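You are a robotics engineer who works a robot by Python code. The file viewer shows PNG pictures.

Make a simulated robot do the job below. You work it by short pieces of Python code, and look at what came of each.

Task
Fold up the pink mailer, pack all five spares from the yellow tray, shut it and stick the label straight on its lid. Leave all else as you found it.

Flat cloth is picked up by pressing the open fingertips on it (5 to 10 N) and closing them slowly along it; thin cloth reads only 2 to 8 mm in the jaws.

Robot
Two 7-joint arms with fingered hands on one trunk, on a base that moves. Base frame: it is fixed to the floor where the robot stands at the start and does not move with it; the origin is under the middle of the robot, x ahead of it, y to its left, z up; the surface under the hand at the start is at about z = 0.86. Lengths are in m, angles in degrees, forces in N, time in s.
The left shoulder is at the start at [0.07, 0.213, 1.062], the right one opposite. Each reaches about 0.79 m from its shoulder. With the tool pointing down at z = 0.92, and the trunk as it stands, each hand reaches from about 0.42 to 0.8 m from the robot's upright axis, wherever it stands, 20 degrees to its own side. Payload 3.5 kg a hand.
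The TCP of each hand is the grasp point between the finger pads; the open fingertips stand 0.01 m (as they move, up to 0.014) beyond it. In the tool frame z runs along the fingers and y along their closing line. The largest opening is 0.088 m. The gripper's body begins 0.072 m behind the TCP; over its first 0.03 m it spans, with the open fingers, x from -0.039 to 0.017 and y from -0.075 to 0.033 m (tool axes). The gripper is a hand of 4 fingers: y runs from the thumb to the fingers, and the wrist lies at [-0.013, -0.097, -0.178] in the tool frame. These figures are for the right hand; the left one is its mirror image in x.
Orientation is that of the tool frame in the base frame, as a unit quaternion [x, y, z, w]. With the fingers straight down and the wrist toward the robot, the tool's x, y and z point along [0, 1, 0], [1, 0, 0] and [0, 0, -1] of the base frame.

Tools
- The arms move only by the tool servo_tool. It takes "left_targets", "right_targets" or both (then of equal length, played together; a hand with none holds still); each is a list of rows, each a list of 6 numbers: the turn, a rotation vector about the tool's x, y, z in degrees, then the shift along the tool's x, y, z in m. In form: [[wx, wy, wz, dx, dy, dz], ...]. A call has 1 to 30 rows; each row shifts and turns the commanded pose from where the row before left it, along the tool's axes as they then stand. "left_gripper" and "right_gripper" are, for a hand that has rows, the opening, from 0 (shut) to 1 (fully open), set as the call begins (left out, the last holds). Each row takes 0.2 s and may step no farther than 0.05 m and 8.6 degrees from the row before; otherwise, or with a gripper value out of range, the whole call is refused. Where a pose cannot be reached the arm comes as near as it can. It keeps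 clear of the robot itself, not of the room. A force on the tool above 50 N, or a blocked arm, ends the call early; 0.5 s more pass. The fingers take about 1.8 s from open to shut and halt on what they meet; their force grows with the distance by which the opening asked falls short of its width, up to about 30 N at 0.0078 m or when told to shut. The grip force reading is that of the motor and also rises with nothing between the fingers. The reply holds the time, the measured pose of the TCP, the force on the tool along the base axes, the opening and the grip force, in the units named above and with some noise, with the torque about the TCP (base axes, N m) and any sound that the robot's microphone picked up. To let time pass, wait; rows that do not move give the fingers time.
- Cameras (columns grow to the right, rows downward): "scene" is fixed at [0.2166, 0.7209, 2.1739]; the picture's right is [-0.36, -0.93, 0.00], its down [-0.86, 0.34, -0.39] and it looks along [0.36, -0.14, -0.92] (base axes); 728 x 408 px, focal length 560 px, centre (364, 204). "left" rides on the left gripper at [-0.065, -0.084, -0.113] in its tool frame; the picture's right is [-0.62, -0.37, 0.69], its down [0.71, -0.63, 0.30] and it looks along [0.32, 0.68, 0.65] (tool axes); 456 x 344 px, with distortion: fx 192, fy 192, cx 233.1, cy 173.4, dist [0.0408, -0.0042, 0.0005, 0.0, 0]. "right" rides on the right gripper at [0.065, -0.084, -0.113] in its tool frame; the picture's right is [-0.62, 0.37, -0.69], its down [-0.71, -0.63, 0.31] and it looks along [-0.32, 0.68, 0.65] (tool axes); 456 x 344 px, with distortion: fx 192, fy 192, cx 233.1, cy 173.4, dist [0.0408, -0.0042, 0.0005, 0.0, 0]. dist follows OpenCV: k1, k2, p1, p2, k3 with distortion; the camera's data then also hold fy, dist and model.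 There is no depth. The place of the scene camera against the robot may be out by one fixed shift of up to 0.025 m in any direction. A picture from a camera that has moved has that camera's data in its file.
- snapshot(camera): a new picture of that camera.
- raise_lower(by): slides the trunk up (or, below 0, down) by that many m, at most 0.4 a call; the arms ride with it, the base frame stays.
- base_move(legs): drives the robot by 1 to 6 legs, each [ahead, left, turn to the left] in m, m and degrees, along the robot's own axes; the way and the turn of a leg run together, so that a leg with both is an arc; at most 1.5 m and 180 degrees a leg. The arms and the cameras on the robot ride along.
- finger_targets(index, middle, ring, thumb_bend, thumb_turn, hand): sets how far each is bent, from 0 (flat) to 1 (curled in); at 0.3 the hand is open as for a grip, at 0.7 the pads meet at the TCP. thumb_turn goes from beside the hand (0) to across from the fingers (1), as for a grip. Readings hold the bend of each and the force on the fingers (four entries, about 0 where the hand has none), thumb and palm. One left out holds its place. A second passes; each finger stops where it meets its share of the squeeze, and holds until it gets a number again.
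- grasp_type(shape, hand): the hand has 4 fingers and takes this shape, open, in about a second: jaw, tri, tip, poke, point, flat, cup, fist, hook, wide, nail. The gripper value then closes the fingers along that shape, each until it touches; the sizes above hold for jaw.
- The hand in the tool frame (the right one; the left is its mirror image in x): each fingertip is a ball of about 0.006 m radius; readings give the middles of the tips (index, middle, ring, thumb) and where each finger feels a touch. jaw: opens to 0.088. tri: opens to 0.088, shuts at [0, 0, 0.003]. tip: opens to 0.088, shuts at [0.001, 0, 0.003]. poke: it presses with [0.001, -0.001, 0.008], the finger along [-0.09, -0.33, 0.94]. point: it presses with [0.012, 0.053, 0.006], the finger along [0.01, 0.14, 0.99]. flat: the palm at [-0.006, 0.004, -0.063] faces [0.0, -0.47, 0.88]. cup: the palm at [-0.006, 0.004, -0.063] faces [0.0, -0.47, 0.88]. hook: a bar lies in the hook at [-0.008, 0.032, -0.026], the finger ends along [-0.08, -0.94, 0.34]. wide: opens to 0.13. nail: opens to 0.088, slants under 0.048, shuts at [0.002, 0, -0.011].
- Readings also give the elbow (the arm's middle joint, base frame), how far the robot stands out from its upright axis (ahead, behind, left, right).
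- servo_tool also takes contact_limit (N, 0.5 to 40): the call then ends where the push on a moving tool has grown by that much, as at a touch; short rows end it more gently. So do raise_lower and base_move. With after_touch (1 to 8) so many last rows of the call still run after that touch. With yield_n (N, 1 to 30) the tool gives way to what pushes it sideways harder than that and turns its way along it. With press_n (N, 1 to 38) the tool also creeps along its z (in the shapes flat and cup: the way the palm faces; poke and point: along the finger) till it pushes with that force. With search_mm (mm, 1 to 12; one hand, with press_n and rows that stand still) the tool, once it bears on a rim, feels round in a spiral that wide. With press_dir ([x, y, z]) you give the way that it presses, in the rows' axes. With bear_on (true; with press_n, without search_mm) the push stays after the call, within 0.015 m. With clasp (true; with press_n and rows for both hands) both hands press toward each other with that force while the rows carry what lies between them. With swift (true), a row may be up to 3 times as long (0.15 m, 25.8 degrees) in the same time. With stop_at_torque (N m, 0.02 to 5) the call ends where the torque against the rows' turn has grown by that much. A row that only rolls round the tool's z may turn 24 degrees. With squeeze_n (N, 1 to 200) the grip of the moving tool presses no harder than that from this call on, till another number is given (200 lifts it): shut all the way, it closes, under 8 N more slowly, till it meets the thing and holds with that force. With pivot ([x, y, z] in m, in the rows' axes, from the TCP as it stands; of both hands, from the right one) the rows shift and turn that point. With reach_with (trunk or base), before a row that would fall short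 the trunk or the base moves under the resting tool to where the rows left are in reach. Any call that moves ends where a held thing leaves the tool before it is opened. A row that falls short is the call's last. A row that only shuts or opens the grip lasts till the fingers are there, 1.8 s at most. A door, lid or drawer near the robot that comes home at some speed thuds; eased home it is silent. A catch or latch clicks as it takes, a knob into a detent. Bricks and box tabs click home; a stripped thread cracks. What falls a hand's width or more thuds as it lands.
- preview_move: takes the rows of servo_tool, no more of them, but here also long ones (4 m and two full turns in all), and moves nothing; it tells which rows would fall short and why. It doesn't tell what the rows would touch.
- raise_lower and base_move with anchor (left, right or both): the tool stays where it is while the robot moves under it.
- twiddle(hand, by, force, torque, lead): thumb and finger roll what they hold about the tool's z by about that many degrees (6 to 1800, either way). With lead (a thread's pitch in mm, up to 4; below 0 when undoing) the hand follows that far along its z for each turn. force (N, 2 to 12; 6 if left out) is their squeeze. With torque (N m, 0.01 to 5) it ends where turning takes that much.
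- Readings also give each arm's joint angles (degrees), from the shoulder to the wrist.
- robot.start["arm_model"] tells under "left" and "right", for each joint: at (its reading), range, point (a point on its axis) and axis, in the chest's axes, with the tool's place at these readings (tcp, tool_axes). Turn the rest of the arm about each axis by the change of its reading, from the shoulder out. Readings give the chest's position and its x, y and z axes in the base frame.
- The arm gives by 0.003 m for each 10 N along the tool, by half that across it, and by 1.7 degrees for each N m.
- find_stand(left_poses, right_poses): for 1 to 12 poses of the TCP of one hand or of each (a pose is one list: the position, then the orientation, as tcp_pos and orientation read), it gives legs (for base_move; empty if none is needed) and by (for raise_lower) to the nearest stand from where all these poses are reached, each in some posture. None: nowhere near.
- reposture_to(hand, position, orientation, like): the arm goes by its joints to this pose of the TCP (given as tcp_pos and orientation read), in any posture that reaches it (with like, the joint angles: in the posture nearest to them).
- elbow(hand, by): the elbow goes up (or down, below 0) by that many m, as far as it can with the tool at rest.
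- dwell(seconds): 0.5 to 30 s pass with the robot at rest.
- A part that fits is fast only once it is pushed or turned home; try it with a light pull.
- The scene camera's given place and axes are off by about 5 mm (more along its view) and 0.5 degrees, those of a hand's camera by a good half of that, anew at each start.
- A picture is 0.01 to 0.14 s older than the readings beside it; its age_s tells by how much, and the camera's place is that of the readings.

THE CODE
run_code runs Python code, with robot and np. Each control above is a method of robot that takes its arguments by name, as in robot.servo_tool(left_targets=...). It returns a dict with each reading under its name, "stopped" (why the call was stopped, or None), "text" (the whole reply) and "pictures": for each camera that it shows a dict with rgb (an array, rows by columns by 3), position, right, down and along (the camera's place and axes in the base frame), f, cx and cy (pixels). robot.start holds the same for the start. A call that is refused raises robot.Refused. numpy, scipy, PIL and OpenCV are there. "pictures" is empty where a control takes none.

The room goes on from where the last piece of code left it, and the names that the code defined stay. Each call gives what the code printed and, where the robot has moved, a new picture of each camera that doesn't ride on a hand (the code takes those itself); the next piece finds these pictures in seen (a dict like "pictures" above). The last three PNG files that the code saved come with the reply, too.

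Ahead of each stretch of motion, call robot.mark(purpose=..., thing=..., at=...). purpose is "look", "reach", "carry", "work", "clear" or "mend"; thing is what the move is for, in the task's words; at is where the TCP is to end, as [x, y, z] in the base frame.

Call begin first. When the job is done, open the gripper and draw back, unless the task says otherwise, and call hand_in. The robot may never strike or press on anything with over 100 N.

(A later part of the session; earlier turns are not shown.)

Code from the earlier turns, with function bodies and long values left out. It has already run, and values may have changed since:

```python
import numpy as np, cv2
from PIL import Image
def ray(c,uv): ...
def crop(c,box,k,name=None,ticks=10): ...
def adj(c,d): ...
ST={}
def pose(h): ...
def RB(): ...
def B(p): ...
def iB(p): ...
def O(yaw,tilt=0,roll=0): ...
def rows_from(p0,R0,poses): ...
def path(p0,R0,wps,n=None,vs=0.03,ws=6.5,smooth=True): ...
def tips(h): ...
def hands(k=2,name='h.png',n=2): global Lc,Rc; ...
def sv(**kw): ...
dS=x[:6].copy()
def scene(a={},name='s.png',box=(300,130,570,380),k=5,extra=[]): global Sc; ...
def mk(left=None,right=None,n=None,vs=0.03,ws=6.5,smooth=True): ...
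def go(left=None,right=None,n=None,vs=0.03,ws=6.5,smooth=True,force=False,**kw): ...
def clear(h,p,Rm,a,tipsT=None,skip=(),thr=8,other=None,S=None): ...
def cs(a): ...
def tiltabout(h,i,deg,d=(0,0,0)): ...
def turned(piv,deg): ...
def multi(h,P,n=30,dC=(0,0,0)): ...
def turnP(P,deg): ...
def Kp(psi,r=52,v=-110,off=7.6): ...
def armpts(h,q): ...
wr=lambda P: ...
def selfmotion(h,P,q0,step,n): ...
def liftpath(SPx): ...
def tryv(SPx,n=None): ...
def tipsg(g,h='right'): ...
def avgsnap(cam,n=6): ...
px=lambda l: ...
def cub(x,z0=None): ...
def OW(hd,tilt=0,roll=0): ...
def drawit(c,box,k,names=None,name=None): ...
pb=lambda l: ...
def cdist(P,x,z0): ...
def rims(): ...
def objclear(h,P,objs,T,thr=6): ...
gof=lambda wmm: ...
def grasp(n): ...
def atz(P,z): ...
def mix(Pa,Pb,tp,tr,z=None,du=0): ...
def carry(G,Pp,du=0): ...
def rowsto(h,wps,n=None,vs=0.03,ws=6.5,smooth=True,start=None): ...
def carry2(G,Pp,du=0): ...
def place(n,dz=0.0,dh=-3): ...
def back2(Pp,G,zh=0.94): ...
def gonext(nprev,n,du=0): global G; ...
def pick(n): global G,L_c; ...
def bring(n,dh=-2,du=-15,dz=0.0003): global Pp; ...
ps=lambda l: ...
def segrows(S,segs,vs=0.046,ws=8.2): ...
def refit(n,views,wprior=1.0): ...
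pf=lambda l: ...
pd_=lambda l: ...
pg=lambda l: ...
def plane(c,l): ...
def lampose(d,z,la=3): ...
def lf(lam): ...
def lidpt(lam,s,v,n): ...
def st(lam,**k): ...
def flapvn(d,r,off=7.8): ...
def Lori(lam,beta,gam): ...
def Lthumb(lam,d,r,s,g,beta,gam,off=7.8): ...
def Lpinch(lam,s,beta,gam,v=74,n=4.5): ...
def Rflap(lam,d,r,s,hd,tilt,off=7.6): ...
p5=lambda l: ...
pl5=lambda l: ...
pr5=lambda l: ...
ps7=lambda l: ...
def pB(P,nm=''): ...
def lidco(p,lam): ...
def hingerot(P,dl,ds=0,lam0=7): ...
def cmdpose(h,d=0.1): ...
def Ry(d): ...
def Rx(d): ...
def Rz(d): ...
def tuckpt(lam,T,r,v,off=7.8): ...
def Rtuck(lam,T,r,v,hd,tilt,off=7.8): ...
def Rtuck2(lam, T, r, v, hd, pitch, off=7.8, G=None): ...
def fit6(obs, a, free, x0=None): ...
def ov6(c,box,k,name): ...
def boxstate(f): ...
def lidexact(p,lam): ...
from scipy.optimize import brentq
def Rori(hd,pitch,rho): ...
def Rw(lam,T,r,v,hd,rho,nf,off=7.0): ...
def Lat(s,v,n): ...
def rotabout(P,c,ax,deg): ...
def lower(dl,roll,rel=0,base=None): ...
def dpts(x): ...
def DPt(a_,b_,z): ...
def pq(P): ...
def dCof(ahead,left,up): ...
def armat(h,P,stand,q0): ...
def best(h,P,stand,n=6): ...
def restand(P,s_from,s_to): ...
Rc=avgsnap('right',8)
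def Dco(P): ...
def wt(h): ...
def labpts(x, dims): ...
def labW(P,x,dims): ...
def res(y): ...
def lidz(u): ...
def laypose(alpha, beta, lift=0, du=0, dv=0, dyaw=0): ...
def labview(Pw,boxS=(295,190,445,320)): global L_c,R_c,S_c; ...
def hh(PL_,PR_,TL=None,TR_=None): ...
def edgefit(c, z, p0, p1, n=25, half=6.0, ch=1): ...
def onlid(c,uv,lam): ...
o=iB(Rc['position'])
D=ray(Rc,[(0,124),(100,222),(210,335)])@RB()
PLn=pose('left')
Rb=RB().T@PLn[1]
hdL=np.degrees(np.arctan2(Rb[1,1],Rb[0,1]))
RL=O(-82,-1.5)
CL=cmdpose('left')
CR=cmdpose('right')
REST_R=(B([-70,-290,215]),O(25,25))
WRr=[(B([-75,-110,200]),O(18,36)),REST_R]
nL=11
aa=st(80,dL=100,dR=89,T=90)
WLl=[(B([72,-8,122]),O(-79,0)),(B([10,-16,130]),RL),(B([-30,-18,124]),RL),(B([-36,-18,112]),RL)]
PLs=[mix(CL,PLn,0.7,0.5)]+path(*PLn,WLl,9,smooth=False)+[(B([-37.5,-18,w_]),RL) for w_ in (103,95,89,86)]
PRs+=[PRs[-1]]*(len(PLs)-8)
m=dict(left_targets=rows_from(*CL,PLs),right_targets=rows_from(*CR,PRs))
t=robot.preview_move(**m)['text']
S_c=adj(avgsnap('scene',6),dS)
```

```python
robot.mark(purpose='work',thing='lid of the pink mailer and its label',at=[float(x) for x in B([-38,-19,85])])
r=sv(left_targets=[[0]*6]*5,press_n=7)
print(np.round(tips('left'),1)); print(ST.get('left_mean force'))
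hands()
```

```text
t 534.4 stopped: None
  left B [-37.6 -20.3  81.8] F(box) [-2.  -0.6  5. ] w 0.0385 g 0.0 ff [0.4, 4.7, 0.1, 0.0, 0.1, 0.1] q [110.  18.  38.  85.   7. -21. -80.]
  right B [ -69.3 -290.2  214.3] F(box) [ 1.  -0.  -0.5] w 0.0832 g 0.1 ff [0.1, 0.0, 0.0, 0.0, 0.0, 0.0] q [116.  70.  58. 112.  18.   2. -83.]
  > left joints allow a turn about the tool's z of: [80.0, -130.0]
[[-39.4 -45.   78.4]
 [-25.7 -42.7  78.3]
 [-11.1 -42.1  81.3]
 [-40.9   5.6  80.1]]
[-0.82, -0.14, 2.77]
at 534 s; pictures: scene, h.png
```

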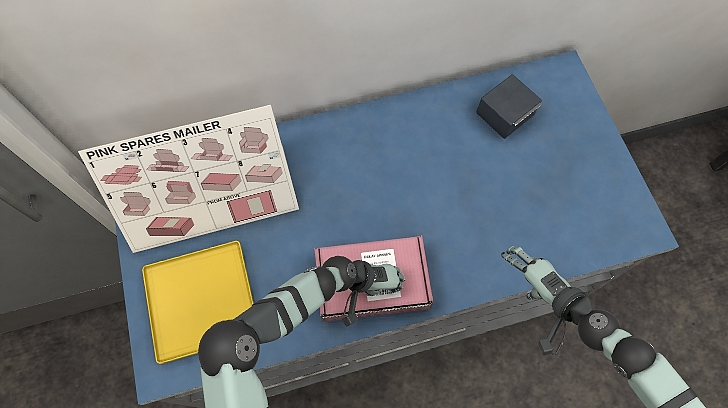

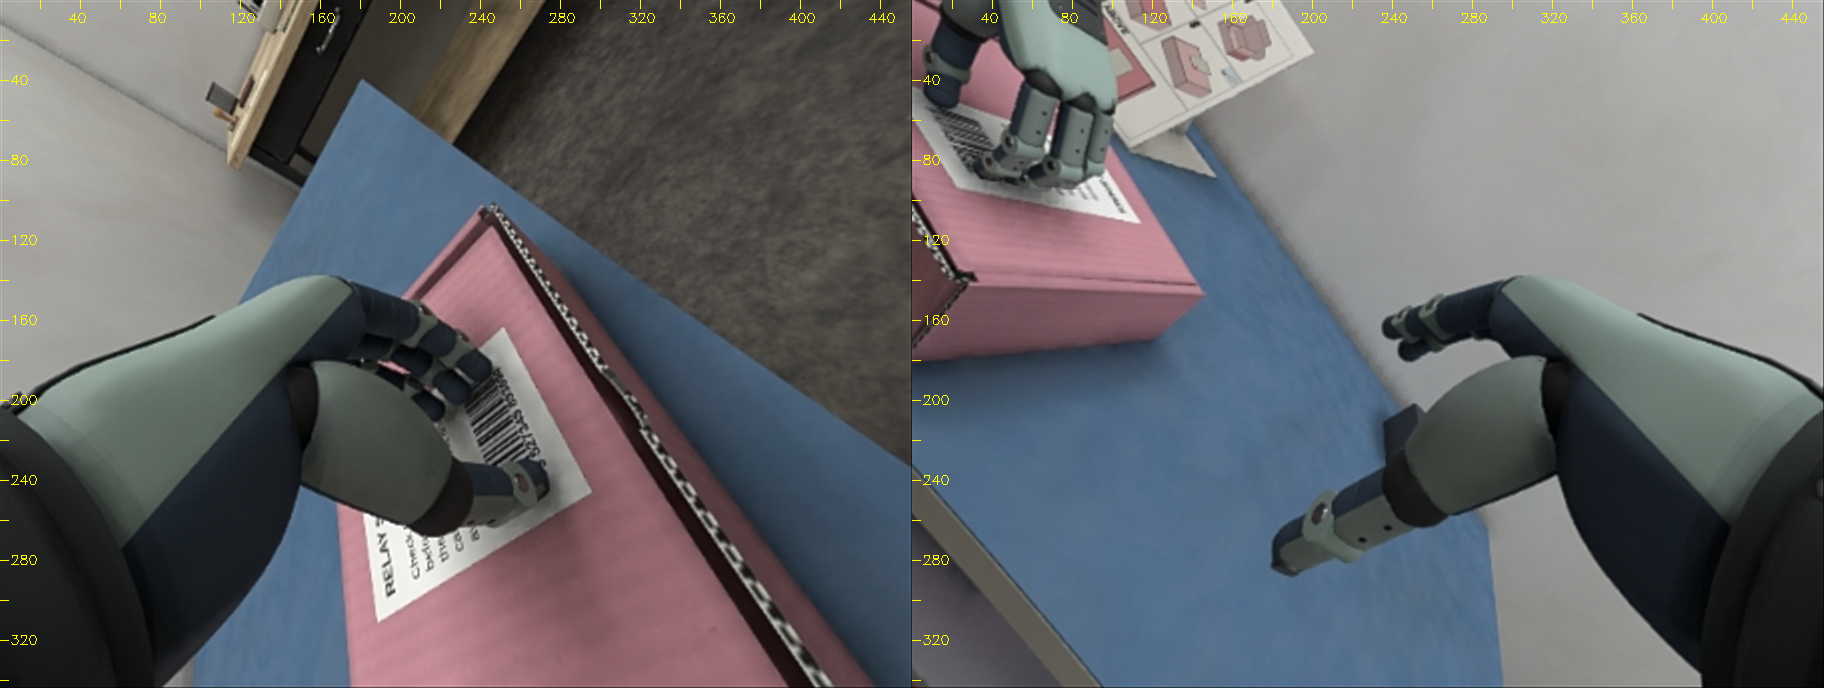

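```python
robot.mark(purpose='work',thing='label',at=[float(x) for x in B([36,-20,82])])
p0,R0=pose('left')
d=R0.T@(RB()@np.array([1,0,0.]))
steps=[0,0.004,0.008,0.011,0.012,0.012,0.012,0.009,0.005,0]
rows=[[0,0,0]+[float(x) for x in d*s] for s in steps]
print(robot.preview_move(left_targets=rows)['text'][:200])
r=sv(left_targets=rows,press_n=7)
print(np.round(tips('left'),1))
scene(); hands()
```

```text
every row is in reach
left fingertips at the last pose, as now bent (base frame): [[0.535, 0.517, 0.939], [0.549, 0.516, 0.939], [0.562, 0.513, 0.942], [0.546, 0.566, 0.941]]
t 536.6 stopped: None
  left B [ 34.9 -20.   84.9] F(box) [-3.  -1.4  8.1] w 0.0393 g 0.1 ff [0.0, 7.9, 0.0, 0.0, 0.1, 0.0] q [103.  12.  38.  59.   5. -37. -81.]
  right B [ -69.6 -288.4  215.6] F(box) [-0.1 -1.3 -0.3] w 0.0832 g 0.2 ff [0.1, 0.0, 0.0, 0.1, 0.1, 0.0] q [116.  70.  58. 112.  18.   2. -83.]
  > left joints allow a turn about the tool's z of: [20.0, -120.0]
[[ 33.1 -45.8  81.7]
 [ 47.1 -43.9  81.7]
 [ 61.4 -42.   84.6]
 [ 31.8   5.9  83.1]]
at 537 s; pictures: scene, s.png, h.png
```

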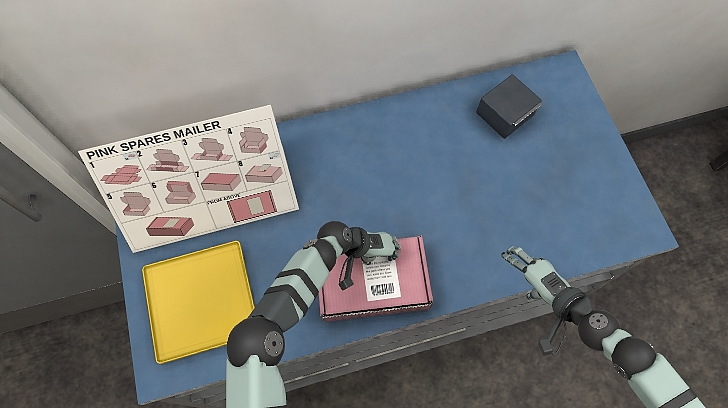

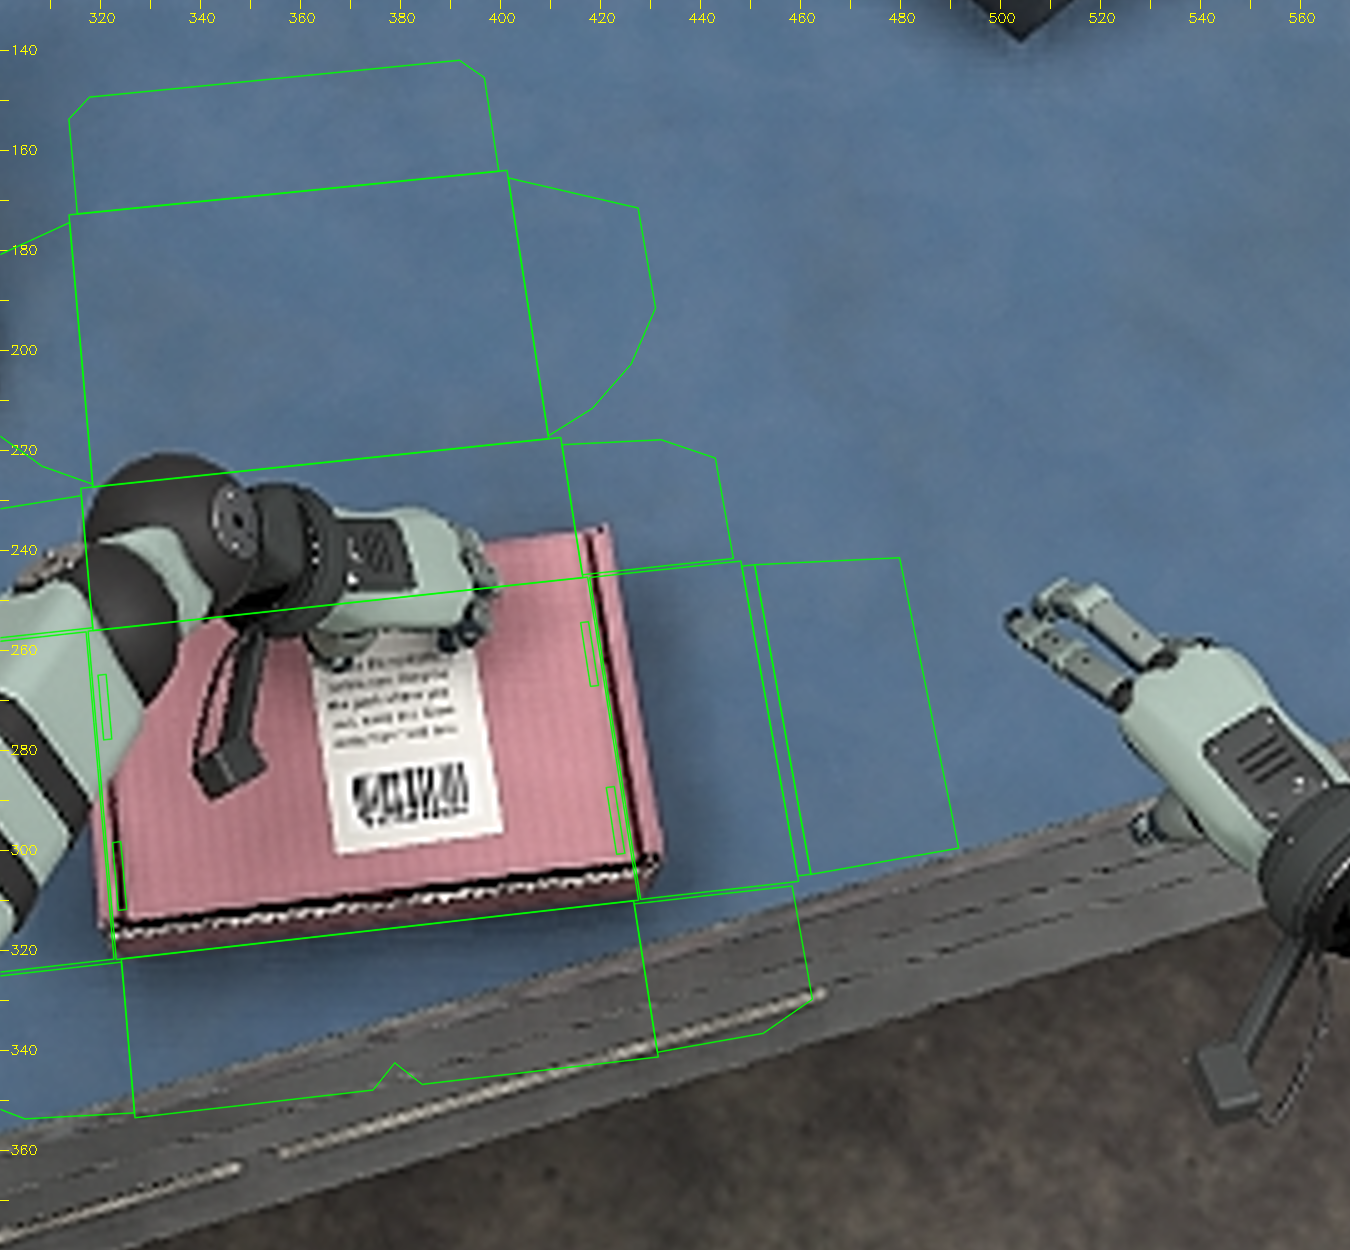

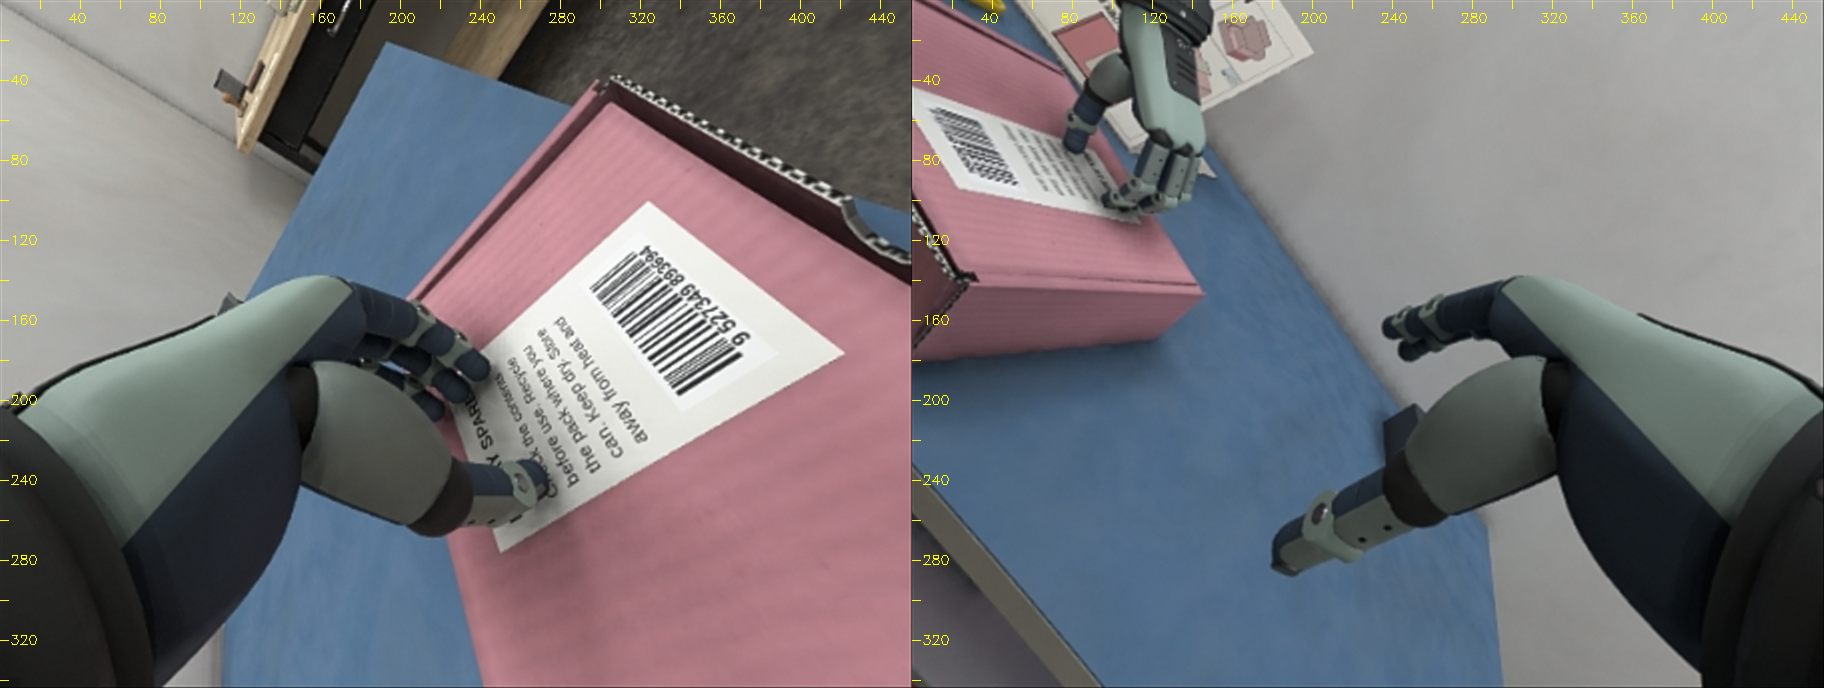

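```python
tgt=B([-90,190,230])
W=[(B([35,-20,112]),RL),(B([15,15,160]),RL),(tgt,O(-62,15))]
a=mk(left=W)
print(len(a['left_targets']), robot.preview_move(**a)['text'])
```

```text
12 every row is in reach
left fingertips at the last pose, as now bent (base frame): [[0.477, 0.747, 1.099], [0.49, 0.751, 1.099], [0.504, 0.754, 1.102], [0.47, 0.797, 1.087]]
at 537 s; pictures: scene
```

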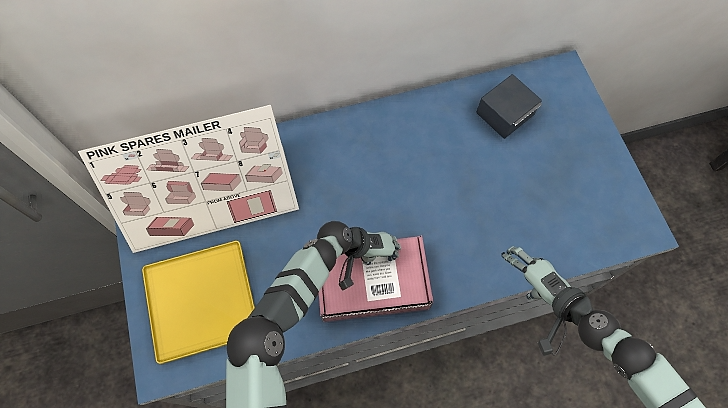

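```python
robot.mark(purpose='clear',thing='pink mailer',at=[float(x) for x in tgt])
r=go(left=W,left_gripper=1.0)
scene(); hands()
```

```text
t 539.6 stopped: None
  left B [-89.1 189.  231.9] F(box) [-0.3  0.4  0.2] w 0.1297 g 0.0 ff [0.1, 0.0, 0.0, 0.0, 0.0, 0.0] q [160.  71.  18. 120.  25. -20. -87.]
  right B [ -69.2 -288.9  215.2] F(box) [-0.4  0.6  0.3] w 0.0832 g 0.0 ff [0.1, 0.1, 0.1, 0.0, 0.0, 0.0] q [116.  70.  58. 112.  18.   2. -83.]
  > left joints allow a turn about the tool's z of: [150.0, -280.0]
at 540 s; pictures: scene, s.png, h.png
```

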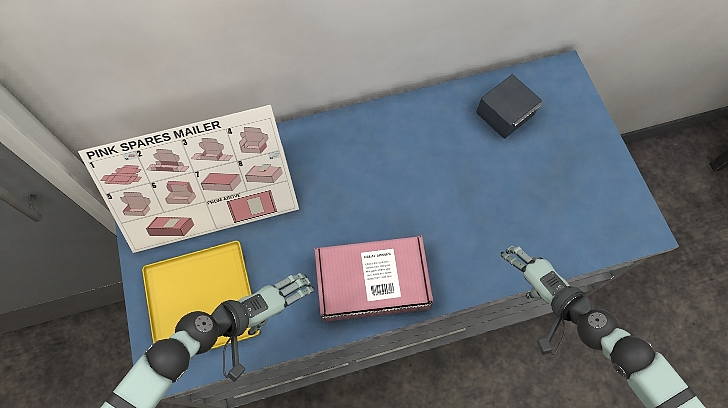

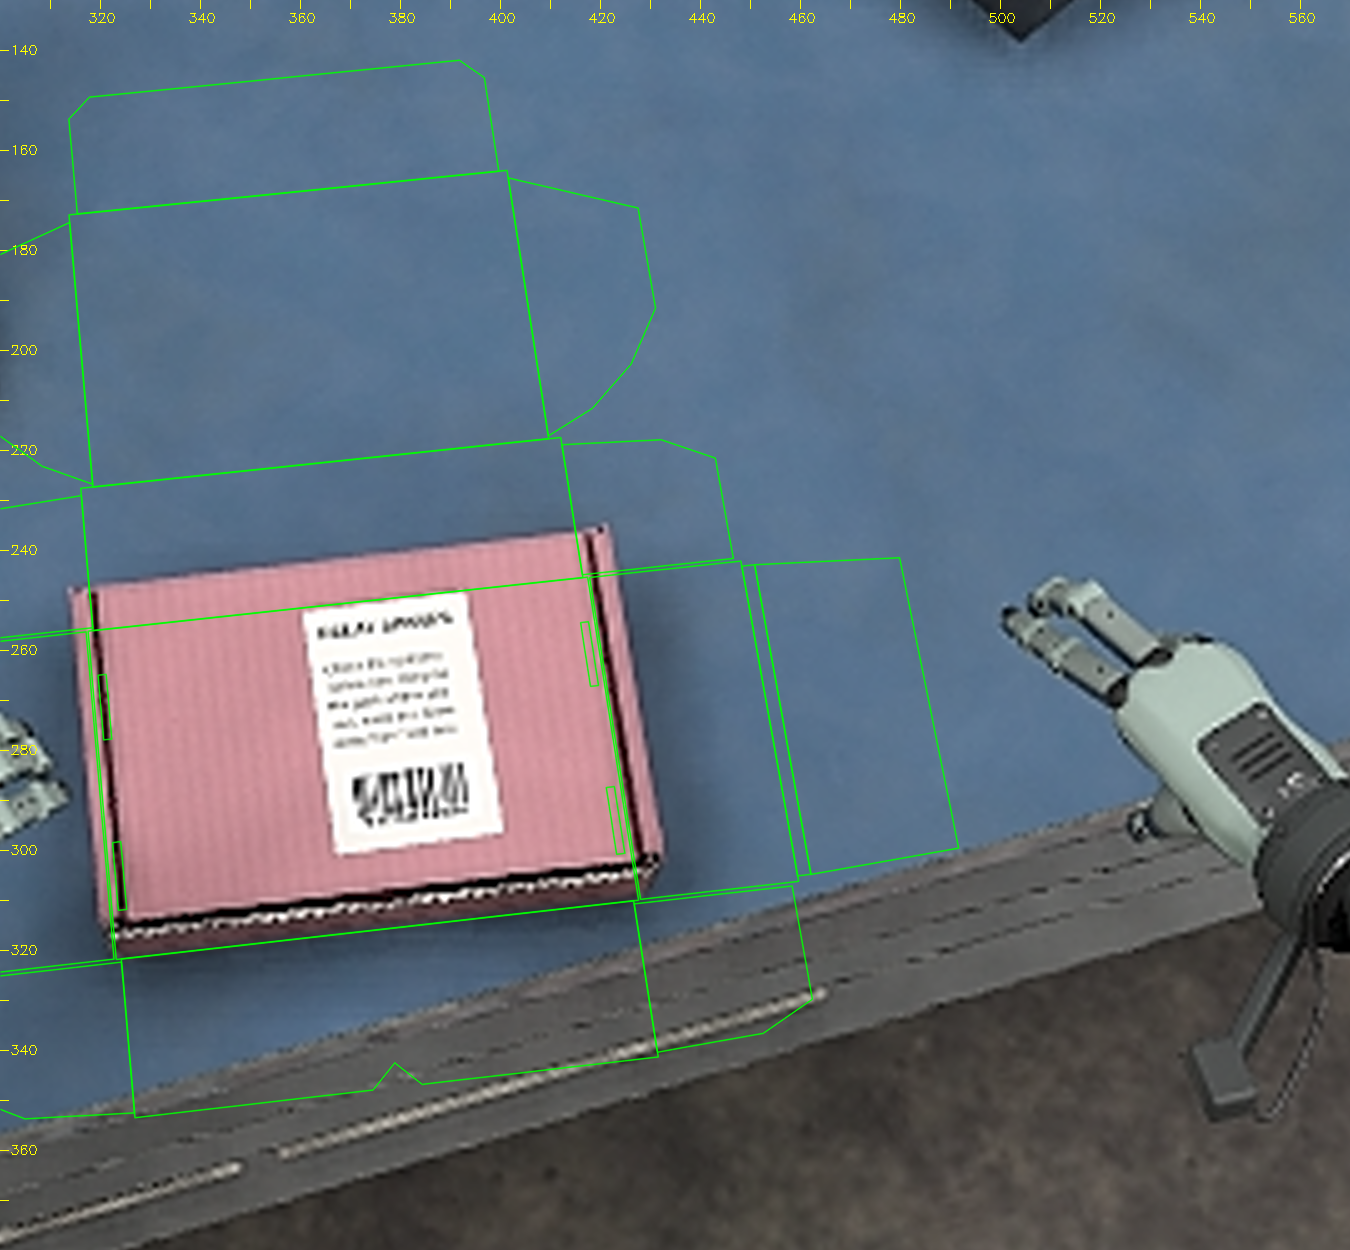

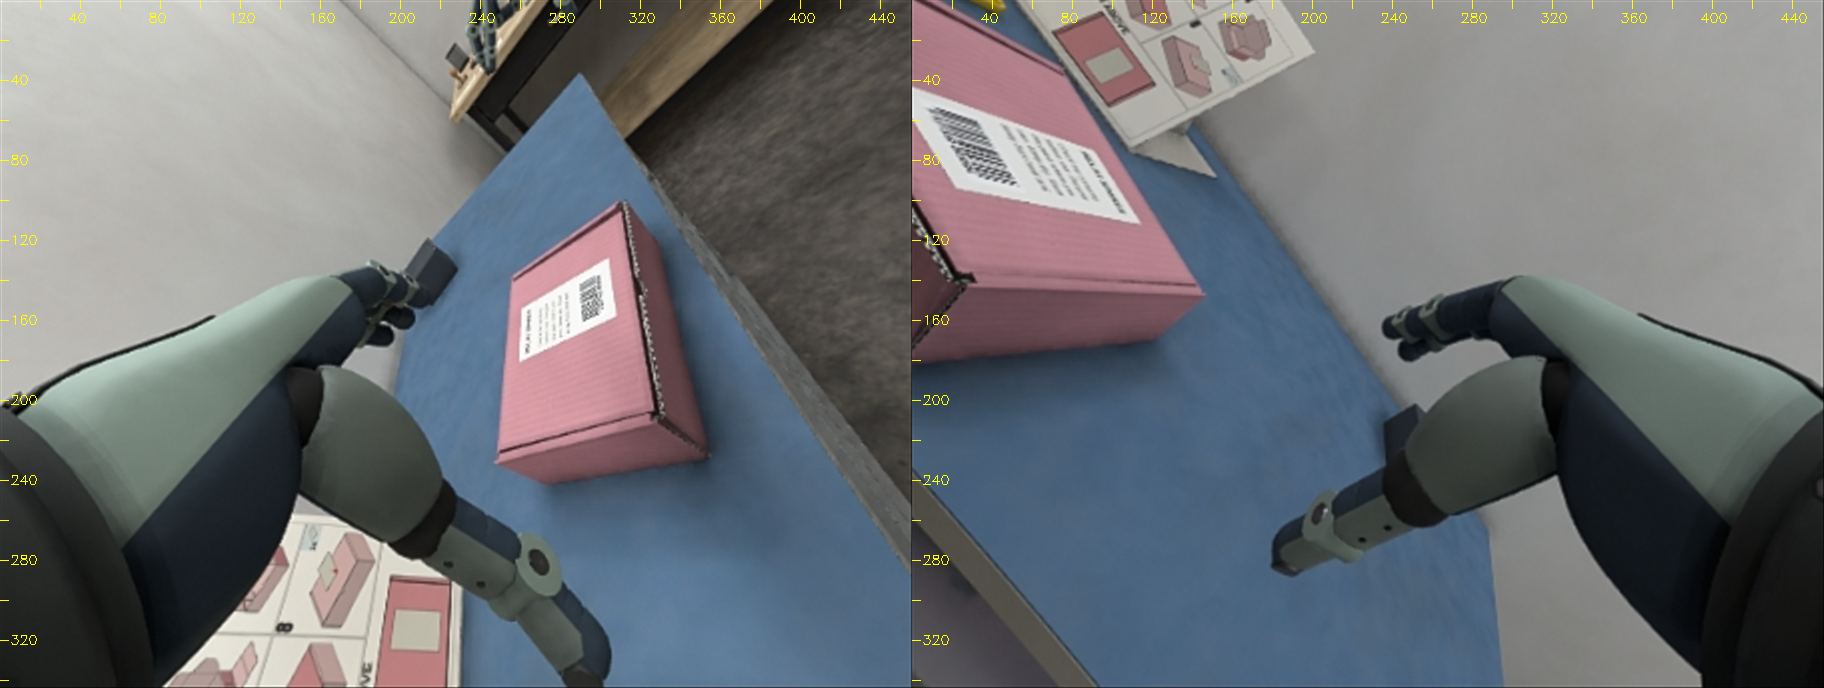

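```python
import time
time.sleep(3)
c=adj(avgsnap('scene',5),dS)
z=76
print('label left ',edgefit(c,z,(-48,20),(52,20)))
print('label right',edgefit(c,z,(-48,-57),(52,-57)))
print('label near ',edgefit(c,z,(-55,-50),(-55,13)))
print('label far  ',edgefit(c,z,(59,-50),(59,13)))
print('lid hinge  ',edgefit(c,z,(79,-105),(79,105),ch=0))
print('box right  ',edgefit(c,z,(-65,-128),(65,-128),ch=0,half=4))
print('box left   ',edgefit(c,z,(-65,128),(65,128),ch=0,half=4))
s0=robot.start['pictures']['scene']['rgb']; s1=c['rgb']
im=np.vstack([np.asarray(s0,np.uint8),np.clip(s1,0,255).astype(np.uint8)])
Image.fromarray(im).resize((728*2,816*2),Image.LANCZOS).save('cmp.png')
Lc=avgsnap('left',3); Rc=avgsnap('right',3)
Image.fromarray(np.hstack([crop(Lc,(230,90,370,250),5,ticks=20),crop(Rc,(0,20,160,180),5,ticks=20)])).save('h.png')
```

```text
label left  (0.51, [2.0, 19.1])
label right (1.08, [2.0, -57.3])
label near  (0.96, [-57.7, -18.5])
label far   (1.22, [56.2, -18.5])
lid hinge   (0.36, [79.3, 0.0])
box right   (0.28, [0.0, -128.4])
box left    (0.52, [0.0, 127.1])
at 540 s; pictures: cmp.png, h.png
```

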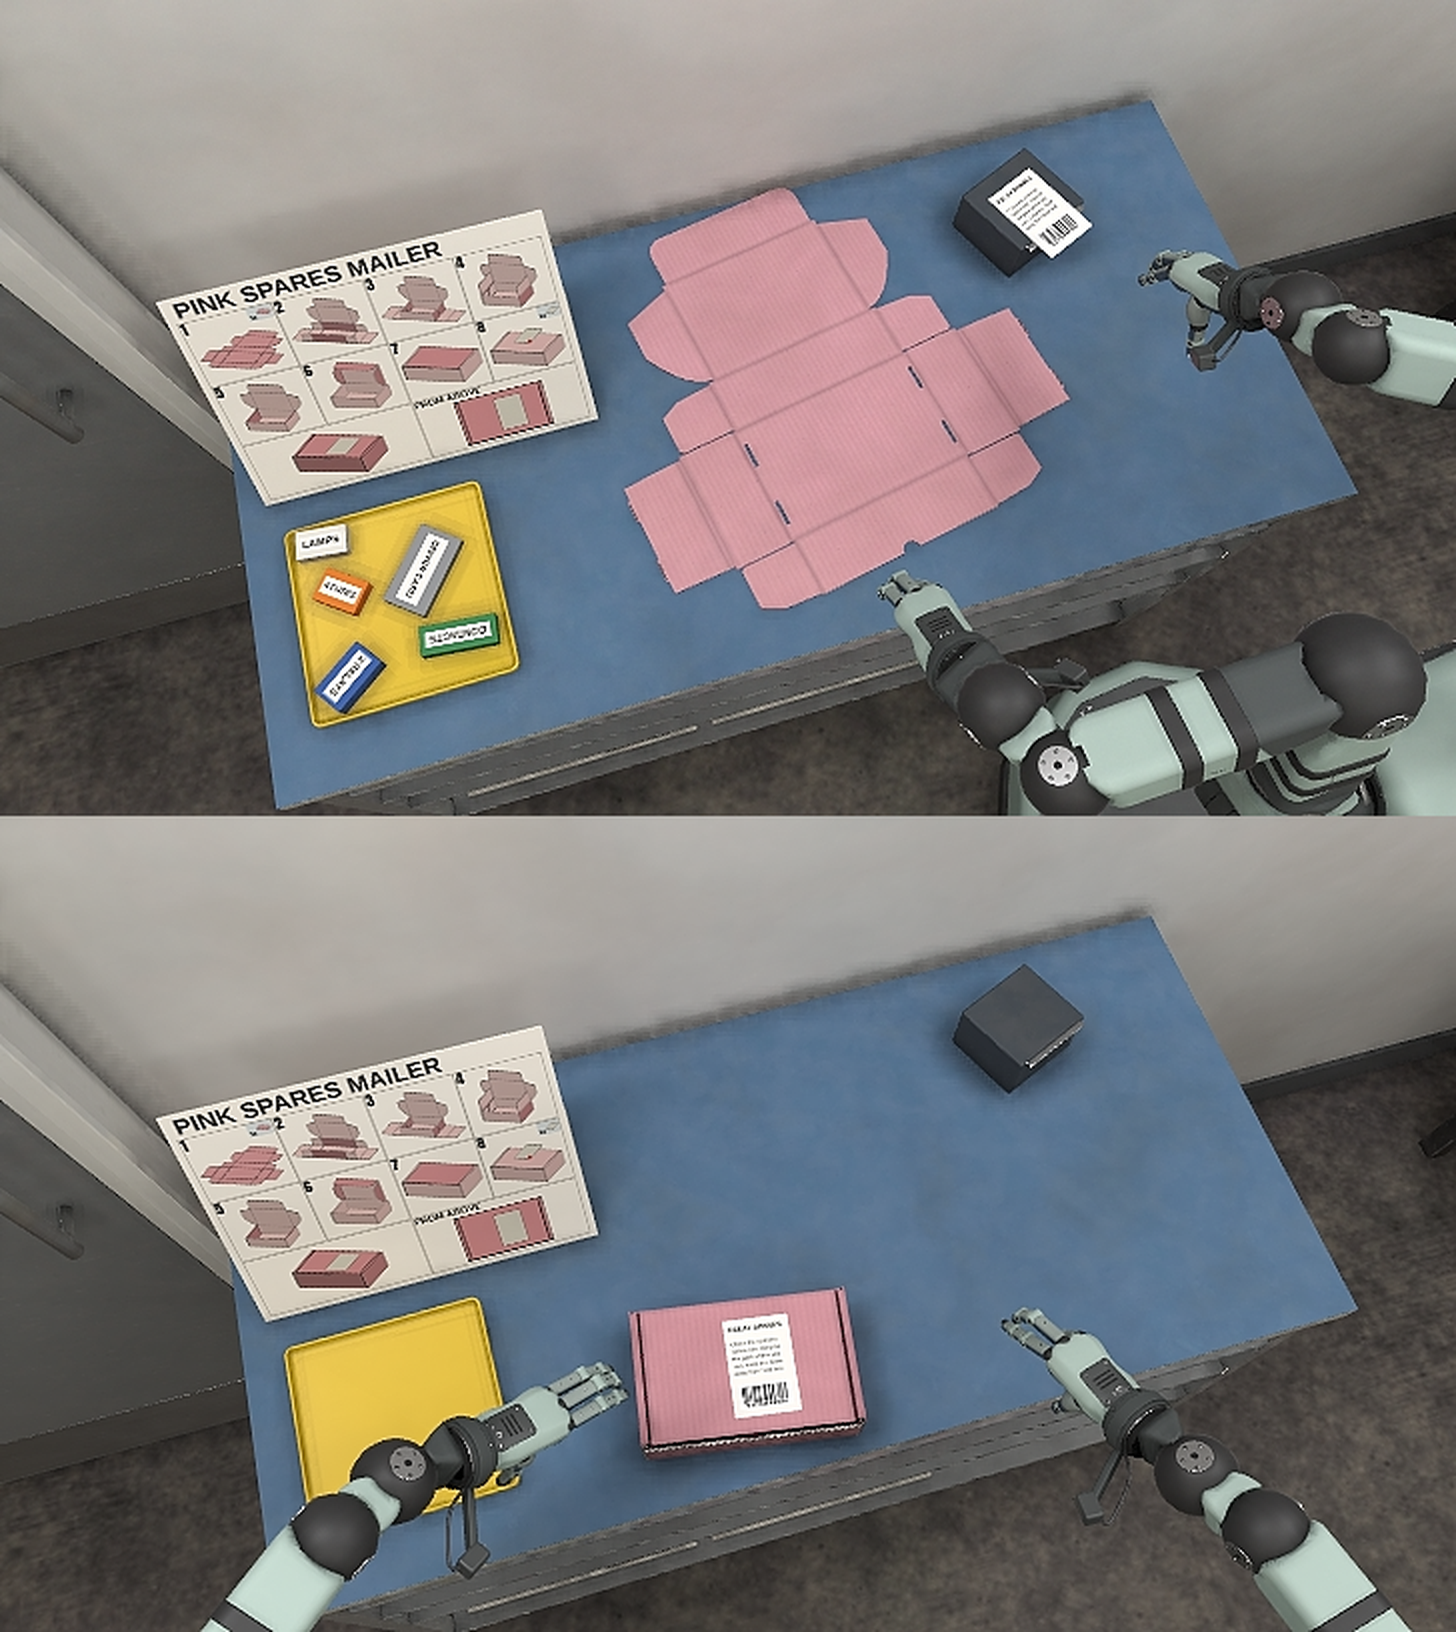

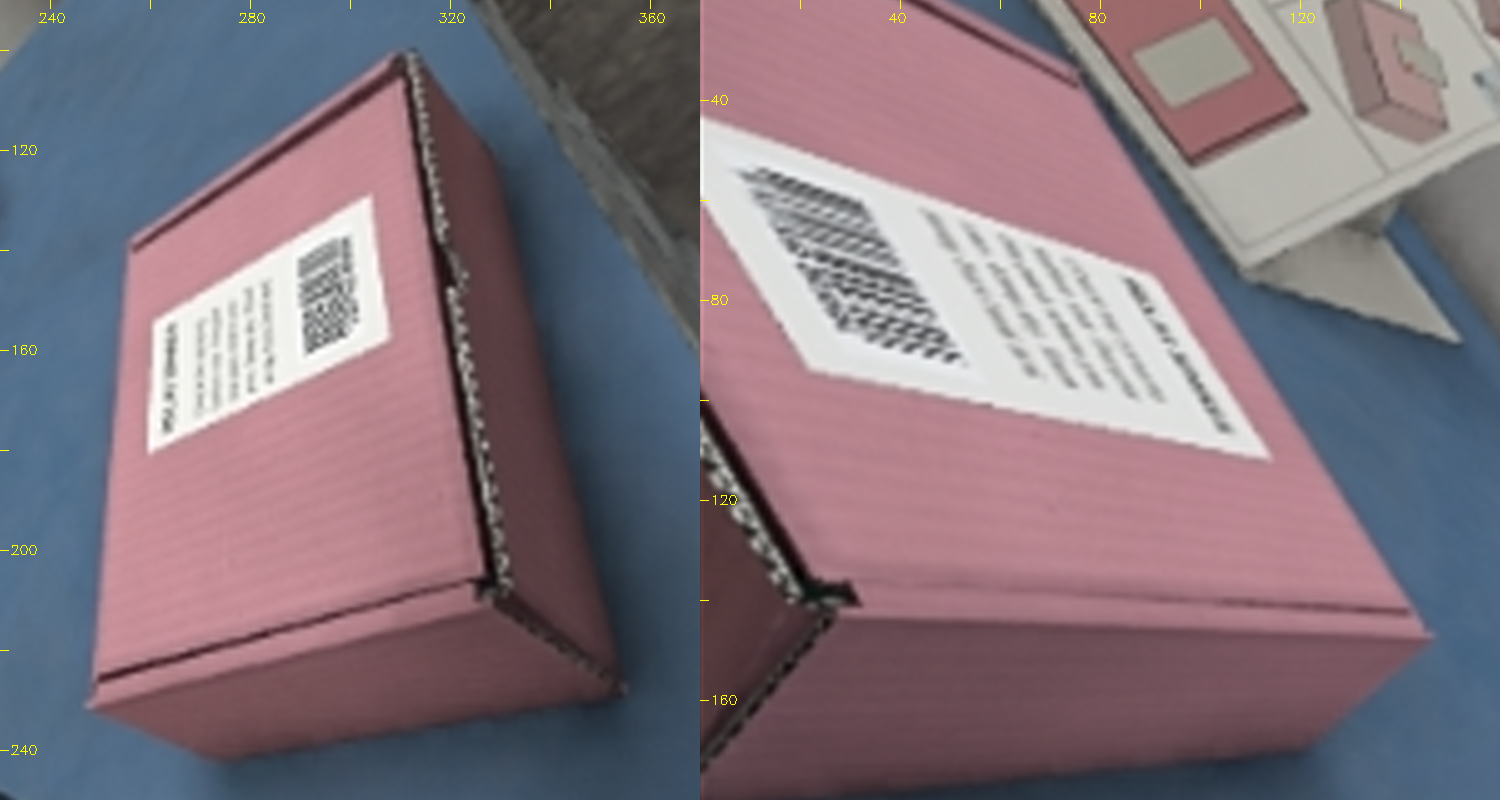

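Request:
hand_in()

```text
Handed in.
```

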